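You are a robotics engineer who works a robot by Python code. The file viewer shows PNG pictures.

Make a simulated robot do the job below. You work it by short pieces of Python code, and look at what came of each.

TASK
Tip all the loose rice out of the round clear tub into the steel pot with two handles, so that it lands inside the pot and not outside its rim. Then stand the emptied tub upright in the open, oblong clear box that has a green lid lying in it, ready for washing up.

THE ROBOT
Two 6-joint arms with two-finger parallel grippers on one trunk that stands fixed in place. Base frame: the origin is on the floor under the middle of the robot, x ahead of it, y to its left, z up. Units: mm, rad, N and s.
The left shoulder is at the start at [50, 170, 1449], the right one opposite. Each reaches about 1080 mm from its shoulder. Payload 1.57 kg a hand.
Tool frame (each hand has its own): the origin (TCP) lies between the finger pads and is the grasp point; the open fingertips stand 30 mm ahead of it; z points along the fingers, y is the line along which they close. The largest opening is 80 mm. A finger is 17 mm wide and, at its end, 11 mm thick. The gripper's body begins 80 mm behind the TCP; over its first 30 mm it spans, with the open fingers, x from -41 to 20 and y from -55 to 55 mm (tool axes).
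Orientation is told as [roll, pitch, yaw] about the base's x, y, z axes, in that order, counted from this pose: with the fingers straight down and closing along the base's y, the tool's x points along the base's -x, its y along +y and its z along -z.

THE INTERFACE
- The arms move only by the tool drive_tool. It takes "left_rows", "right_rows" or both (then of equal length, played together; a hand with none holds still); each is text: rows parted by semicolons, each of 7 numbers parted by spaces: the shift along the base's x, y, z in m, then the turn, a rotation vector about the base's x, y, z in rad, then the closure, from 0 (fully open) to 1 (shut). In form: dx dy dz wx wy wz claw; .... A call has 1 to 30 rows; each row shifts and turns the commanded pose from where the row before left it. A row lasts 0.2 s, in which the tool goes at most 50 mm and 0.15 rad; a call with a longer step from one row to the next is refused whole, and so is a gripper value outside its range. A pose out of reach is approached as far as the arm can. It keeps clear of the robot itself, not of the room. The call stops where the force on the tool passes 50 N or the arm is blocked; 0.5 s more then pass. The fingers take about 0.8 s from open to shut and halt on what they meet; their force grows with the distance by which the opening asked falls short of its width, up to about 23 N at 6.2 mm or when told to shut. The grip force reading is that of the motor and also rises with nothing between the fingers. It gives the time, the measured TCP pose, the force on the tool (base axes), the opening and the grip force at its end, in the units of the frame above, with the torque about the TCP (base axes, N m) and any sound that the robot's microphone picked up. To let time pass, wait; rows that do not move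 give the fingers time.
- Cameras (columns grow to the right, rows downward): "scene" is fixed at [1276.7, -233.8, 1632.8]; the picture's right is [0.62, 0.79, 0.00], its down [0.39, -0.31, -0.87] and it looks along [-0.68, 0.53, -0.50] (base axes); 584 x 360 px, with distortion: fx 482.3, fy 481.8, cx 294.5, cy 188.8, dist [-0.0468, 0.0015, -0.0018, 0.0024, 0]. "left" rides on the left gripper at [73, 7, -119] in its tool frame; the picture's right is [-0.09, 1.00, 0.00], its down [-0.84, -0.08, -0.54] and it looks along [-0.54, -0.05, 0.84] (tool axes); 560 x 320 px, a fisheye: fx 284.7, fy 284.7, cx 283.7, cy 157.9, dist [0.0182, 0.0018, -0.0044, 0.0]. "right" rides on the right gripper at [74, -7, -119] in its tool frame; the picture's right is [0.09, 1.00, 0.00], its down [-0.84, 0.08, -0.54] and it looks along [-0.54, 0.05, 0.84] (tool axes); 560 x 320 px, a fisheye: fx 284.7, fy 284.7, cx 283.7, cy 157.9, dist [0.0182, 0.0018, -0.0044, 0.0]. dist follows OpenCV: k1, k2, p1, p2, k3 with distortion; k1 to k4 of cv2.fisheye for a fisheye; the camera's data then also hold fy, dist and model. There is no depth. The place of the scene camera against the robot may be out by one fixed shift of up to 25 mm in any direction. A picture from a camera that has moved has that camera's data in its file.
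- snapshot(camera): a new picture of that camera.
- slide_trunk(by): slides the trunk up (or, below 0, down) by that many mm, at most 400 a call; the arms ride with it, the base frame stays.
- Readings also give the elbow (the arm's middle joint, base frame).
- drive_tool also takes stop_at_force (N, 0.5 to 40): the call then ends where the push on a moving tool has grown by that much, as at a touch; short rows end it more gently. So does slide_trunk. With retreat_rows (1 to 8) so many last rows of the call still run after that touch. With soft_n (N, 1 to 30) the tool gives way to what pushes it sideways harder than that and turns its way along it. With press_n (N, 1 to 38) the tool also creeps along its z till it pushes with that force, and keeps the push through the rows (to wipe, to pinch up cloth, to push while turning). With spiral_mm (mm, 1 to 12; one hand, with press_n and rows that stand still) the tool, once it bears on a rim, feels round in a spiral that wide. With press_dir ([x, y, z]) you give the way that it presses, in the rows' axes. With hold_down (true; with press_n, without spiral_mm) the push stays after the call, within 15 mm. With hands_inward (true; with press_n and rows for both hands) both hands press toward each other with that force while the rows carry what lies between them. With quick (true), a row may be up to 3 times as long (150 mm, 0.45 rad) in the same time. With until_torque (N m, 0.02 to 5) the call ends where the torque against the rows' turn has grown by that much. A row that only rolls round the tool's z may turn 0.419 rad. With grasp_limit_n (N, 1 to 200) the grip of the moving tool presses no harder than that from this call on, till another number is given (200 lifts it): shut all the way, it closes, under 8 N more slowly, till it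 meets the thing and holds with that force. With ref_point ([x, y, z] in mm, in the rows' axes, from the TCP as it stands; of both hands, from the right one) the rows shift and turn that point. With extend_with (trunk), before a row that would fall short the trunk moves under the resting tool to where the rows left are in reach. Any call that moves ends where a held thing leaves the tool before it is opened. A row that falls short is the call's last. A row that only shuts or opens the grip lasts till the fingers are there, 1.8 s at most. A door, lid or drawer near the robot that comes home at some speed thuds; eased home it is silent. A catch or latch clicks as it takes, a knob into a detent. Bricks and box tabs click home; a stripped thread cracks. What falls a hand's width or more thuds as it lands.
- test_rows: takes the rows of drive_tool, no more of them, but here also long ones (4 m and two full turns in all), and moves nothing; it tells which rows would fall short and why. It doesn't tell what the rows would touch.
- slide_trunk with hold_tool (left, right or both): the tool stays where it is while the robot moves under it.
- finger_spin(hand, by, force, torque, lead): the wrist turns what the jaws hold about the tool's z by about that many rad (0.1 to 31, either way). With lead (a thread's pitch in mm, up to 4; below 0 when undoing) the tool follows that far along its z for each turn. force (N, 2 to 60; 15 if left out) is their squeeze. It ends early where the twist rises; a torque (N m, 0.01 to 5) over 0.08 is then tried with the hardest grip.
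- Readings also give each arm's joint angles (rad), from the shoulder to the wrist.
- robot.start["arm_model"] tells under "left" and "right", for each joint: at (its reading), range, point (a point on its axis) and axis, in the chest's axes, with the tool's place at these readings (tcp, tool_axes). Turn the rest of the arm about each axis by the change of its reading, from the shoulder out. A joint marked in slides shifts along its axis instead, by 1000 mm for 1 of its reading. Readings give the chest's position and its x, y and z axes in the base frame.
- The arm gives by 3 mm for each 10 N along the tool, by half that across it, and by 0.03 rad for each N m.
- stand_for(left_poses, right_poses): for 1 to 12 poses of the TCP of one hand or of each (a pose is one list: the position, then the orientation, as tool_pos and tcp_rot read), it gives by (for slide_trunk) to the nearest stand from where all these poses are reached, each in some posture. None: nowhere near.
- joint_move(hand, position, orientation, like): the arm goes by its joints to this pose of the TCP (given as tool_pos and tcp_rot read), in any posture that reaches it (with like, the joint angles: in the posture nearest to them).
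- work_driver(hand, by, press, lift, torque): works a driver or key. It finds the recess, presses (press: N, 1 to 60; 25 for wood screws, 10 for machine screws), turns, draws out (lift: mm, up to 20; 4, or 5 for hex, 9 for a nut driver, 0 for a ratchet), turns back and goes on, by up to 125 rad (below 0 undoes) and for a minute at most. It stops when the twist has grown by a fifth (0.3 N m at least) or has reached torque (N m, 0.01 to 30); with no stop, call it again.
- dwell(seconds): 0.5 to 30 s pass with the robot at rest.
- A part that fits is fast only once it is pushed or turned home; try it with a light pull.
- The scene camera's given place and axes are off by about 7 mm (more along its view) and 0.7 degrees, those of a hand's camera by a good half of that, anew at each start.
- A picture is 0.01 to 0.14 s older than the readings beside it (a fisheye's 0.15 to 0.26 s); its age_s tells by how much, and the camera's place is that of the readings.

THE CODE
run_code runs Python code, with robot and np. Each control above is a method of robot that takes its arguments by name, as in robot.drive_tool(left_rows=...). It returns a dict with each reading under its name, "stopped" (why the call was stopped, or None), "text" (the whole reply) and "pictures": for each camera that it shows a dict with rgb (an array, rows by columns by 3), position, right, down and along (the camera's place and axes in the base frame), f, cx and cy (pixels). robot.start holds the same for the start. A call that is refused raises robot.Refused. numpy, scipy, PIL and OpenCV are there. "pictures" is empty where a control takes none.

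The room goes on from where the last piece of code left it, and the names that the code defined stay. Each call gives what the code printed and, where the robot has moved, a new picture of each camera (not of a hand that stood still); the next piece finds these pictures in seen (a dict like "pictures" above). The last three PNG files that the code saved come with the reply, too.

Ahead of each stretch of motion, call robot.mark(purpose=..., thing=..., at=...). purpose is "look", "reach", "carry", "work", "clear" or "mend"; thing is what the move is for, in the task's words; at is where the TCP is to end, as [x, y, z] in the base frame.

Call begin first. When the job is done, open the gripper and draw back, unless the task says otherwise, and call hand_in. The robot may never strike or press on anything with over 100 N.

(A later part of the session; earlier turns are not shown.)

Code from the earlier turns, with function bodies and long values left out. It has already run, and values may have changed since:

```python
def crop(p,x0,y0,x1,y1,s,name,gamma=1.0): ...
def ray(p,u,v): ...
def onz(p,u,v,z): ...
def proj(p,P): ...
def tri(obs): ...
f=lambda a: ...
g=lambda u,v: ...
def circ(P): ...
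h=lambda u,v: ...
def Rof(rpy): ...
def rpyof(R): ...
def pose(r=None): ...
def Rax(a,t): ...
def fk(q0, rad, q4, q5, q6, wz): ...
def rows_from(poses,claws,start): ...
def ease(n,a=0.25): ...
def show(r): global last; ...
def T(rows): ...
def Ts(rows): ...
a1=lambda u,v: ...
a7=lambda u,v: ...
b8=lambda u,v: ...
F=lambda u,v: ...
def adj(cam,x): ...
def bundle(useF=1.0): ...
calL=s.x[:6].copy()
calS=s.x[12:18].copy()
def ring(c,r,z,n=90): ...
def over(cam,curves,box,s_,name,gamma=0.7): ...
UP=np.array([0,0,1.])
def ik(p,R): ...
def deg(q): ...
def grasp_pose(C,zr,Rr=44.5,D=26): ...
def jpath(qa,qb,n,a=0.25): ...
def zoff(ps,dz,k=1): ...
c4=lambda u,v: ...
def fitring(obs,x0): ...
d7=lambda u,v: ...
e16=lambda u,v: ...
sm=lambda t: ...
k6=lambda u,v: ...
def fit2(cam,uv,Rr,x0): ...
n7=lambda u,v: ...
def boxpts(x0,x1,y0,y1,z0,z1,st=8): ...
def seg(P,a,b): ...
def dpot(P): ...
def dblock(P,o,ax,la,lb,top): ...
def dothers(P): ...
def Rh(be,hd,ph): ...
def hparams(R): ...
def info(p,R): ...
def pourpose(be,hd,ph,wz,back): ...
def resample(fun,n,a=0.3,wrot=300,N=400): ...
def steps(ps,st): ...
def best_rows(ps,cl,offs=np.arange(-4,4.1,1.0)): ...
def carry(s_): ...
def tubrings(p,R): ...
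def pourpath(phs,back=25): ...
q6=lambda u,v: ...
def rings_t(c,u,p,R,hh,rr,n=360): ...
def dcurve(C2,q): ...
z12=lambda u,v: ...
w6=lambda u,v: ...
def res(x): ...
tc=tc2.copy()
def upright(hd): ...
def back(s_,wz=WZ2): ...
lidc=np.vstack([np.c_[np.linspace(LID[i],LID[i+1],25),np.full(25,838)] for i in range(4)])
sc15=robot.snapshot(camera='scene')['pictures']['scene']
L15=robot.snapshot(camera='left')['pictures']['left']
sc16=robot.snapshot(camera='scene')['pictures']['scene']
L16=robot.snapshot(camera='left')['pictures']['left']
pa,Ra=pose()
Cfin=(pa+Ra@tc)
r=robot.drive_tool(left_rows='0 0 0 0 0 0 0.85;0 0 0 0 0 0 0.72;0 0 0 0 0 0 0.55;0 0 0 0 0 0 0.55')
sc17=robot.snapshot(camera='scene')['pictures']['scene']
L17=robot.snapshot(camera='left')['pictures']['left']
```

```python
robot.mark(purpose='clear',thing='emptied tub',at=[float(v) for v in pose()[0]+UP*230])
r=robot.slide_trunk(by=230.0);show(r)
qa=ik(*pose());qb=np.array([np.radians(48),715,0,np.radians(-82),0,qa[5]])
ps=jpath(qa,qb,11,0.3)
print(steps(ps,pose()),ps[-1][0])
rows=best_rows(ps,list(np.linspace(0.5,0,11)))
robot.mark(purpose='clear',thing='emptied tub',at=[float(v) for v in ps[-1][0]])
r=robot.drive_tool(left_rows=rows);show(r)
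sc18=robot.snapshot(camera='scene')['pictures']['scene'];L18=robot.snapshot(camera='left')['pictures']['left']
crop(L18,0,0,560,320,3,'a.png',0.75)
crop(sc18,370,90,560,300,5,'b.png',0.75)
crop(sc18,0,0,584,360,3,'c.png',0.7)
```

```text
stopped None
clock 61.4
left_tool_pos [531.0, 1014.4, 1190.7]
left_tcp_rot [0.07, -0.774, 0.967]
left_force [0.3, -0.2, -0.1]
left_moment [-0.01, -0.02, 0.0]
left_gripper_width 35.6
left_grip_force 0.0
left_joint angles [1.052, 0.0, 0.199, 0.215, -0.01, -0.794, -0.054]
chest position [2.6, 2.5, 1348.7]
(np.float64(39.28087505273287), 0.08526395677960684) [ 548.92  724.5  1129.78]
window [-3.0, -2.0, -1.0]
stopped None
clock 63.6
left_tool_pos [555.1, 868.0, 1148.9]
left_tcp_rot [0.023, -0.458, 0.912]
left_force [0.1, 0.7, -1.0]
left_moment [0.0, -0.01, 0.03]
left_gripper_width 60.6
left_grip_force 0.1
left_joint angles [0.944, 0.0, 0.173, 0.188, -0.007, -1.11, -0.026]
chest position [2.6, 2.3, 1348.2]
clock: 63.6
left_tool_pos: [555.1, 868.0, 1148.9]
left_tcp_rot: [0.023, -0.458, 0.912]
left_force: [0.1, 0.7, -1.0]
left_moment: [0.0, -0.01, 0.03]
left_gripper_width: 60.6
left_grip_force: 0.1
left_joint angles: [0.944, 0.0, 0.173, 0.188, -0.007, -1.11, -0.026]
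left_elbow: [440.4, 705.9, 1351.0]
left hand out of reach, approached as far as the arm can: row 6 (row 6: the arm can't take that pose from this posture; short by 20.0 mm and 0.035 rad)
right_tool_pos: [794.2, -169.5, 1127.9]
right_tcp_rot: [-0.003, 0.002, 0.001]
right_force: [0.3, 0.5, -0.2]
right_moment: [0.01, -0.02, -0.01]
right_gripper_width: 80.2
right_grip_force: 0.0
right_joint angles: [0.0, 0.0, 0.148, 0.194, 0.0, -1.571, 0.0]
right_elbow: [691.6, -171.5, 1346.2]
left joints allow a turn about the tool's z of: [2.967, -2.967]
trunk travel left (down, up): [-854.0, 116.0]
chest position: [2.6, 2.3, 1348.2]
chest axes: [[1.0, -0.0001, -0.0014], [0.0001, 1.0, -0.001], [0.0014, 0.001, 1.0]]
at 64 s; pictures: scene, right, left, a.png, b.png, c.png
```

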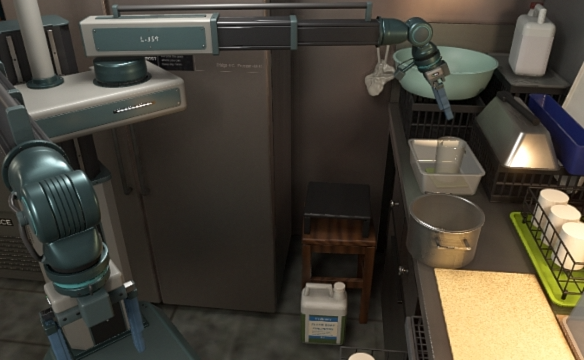

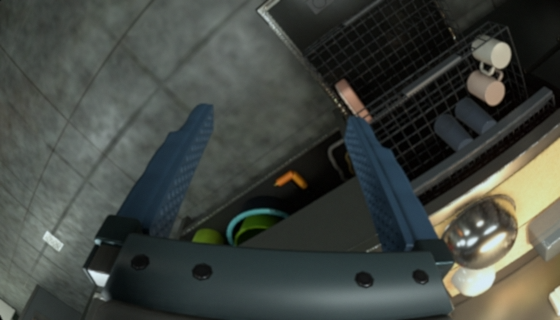

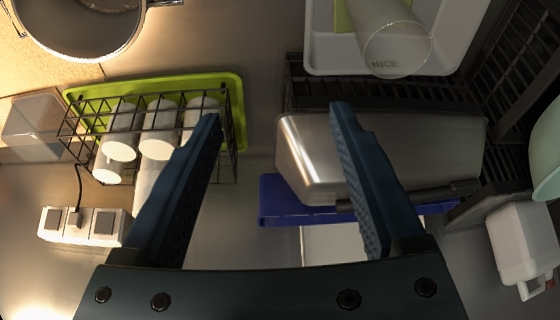

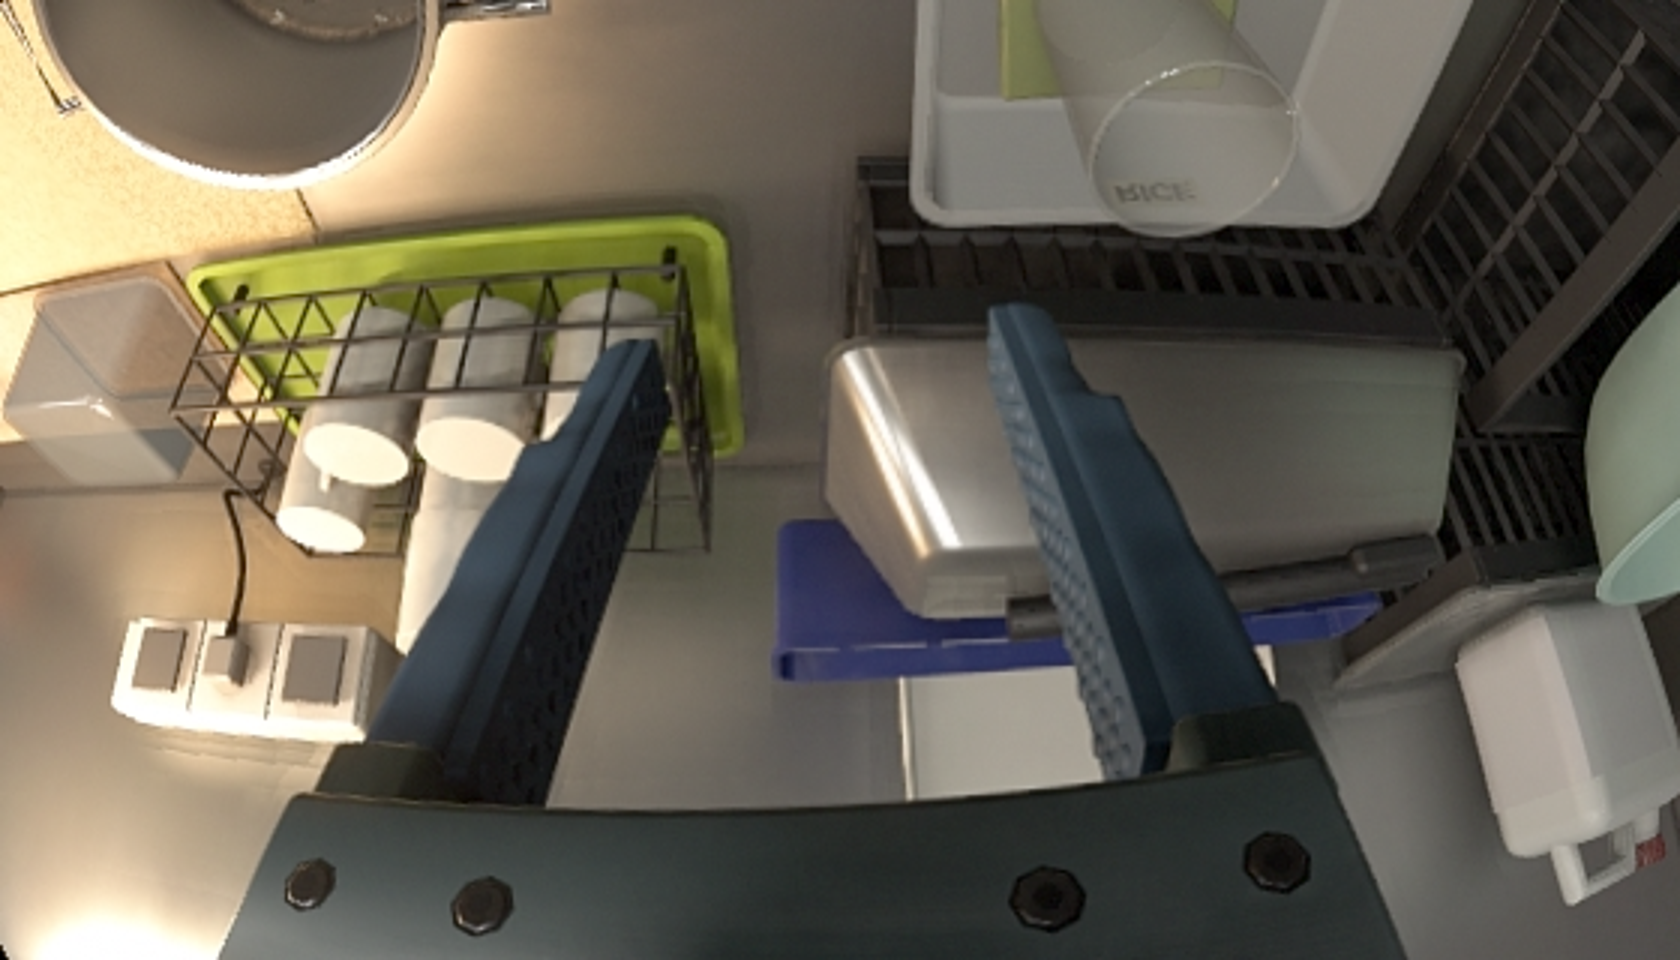

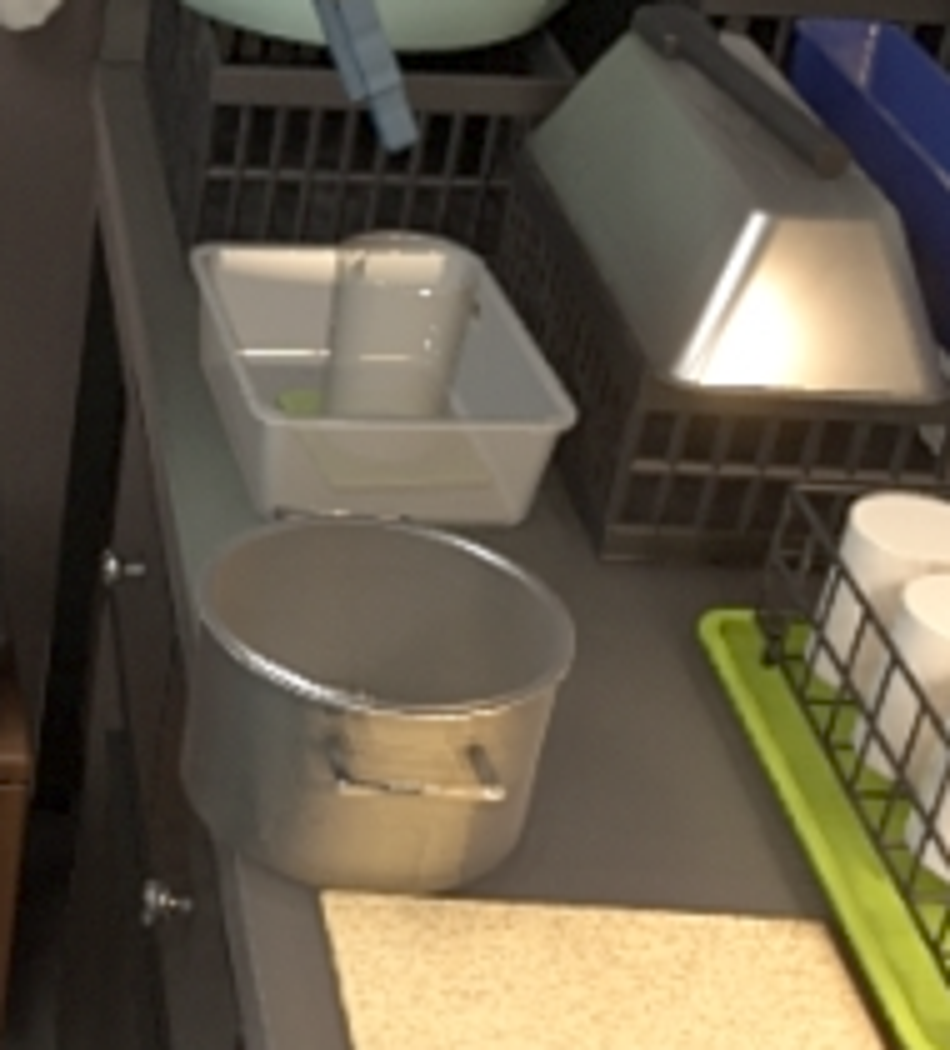

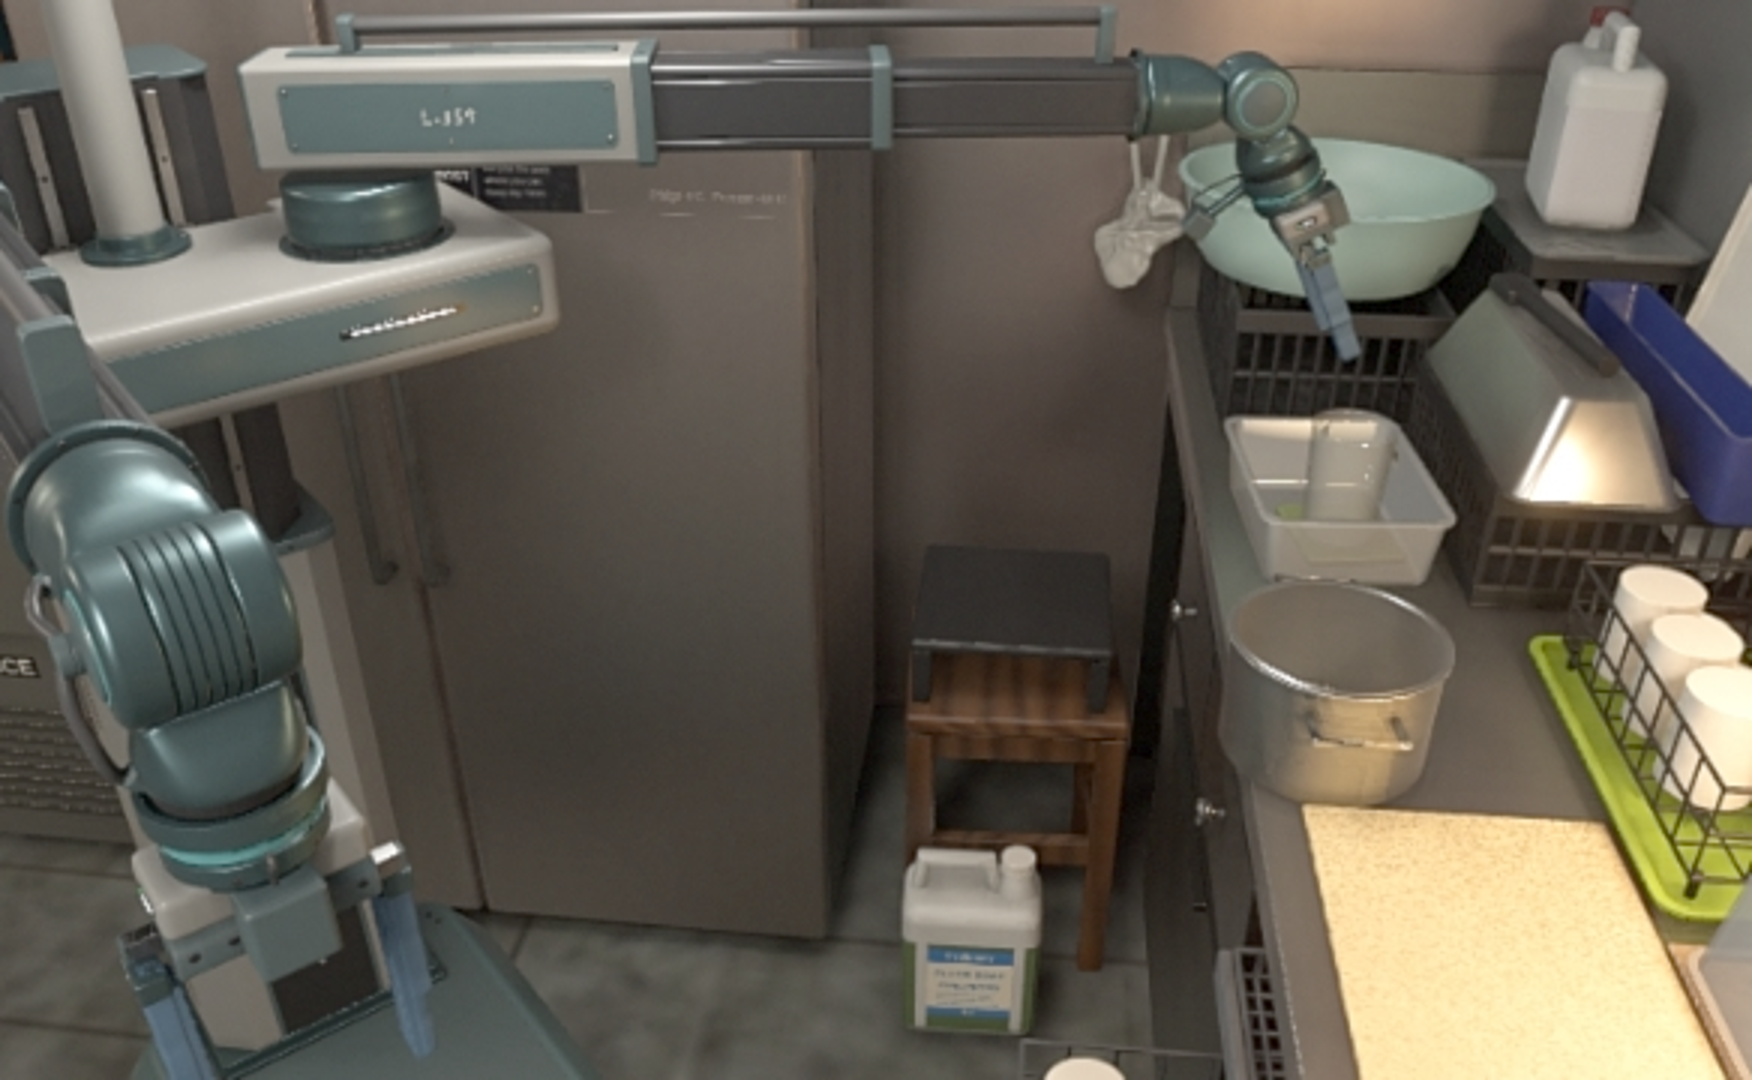

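```python
qa=ik(*pose());qb=np.array([np.radians(45),715,0,np.radians(-79),0,qa[5]])
ps=jpath(qa,qb,7,0.3);print(steps(ps,pose()))
rows=best_rows(ps,[0.15,0.05,0,0,0,0,0],offs=np.arange(-3,3.1,0.5))
robot.mark(purpose='clear',thing='emptied tub',at=[float(v) for v in ps[-1][0]])
r=robot.drive_tool(left_rows=rows);show(r)
sc19=robot.snapshot(camera='scene')['pictures']['scene'];L19=robot.snapshot(camera='left')['pictures']['left']
crop(L19,0,0,560,320,3,'a.png',0.75)
crop(L19,100,0,520,150,4,'b.png',0.7)
```

```text
(np.float64(34.408710611120476), 0.06092741160992463)
window [-2.5, -2.0, -1.5, -1.0, -0.5, 0.0, 0.5]
stopped None
clock 65.6
left_tool_pos [585.1, 708.0, 1131.9]
left_tcp_rot [0.001, -0.196, 0.787]
left_force [1.2, -0.9, -0.9]
left_moment [-0.03, 0.01, -0.01]
left_gripper_width 79.8
left_grip_force 0.1
left_joint angles [0.789, 0.0, 0.15, 0.164, 0.002, -1.375, -0.002]
chest position [2.6, 2.1, 1348.6]
at 66 s; pictures: scene, left, a.png, b.png
```

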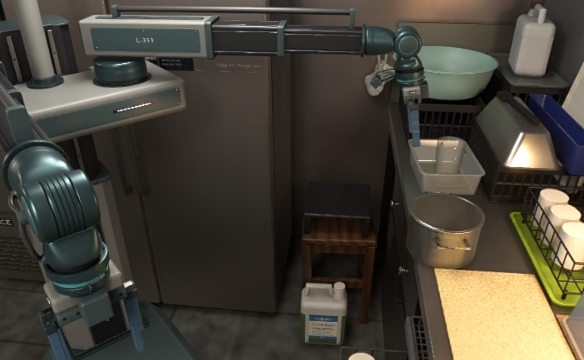

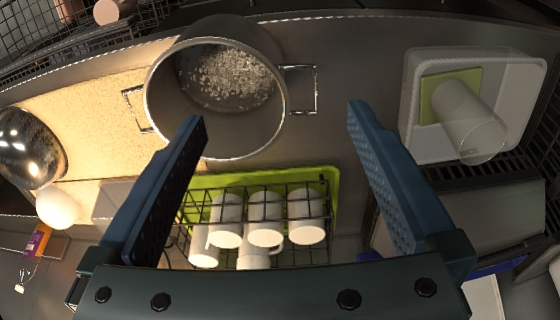

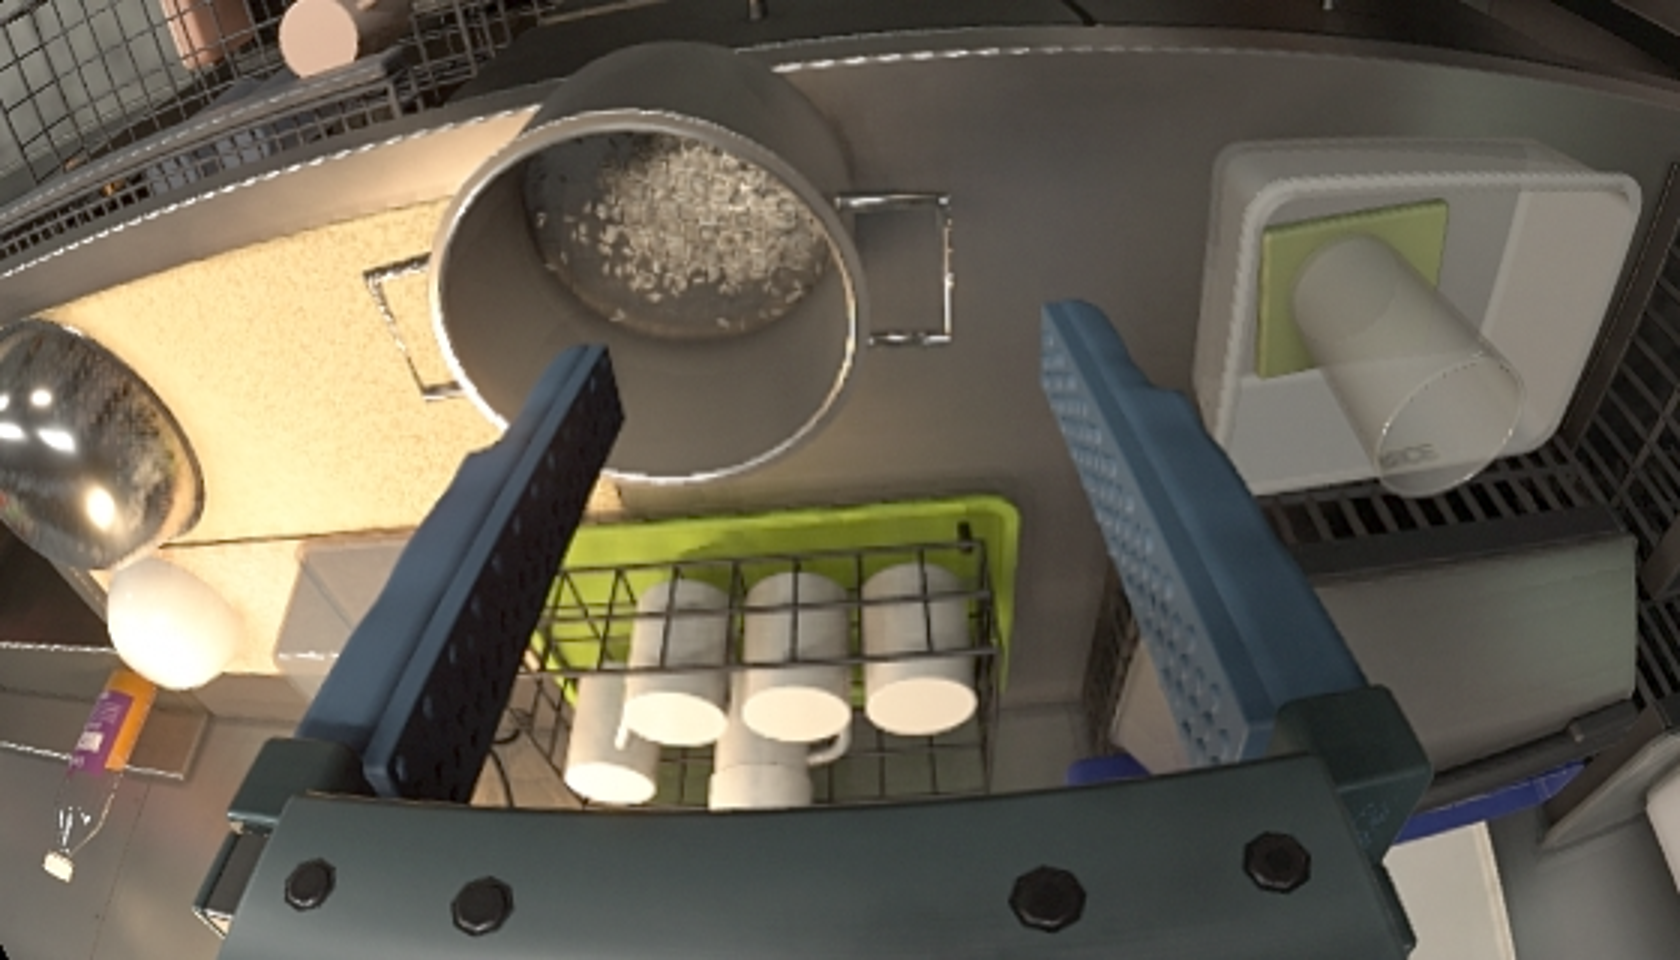

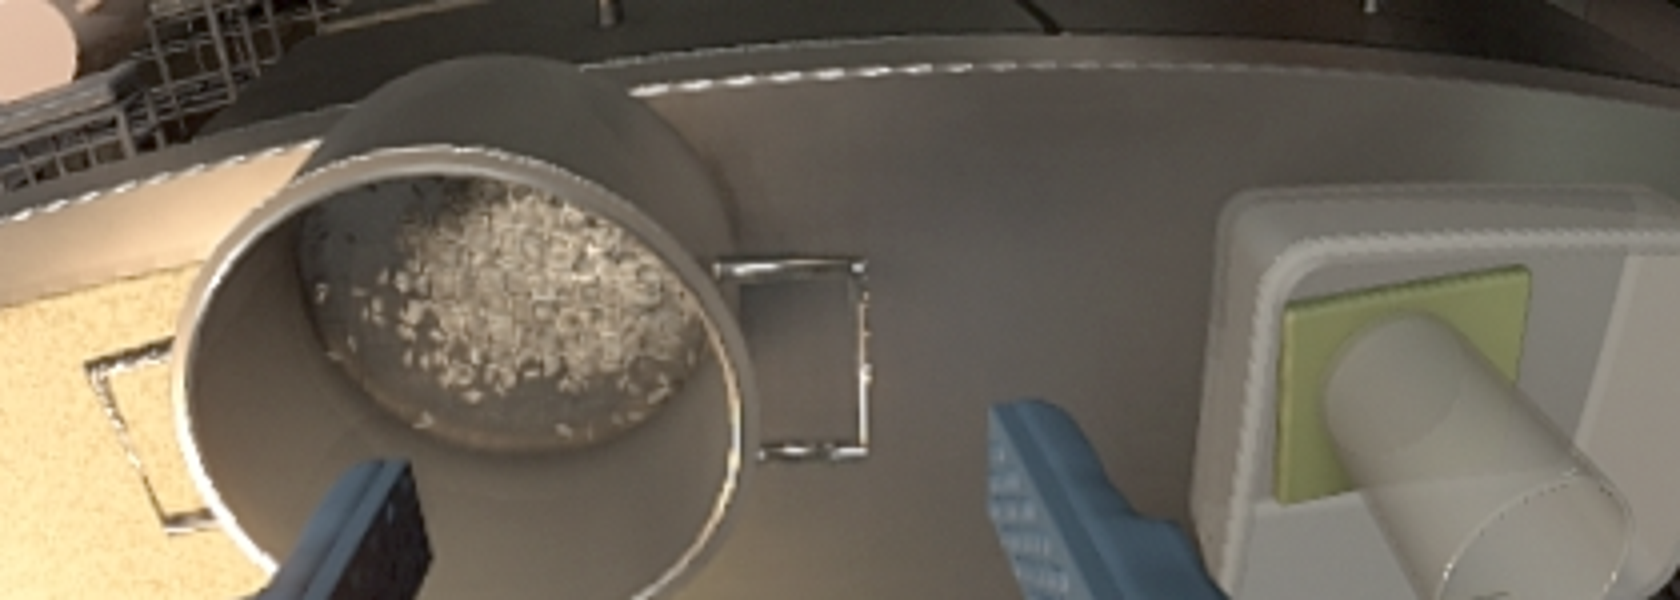

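Request:
hand_in()

```text
Handed in.
```

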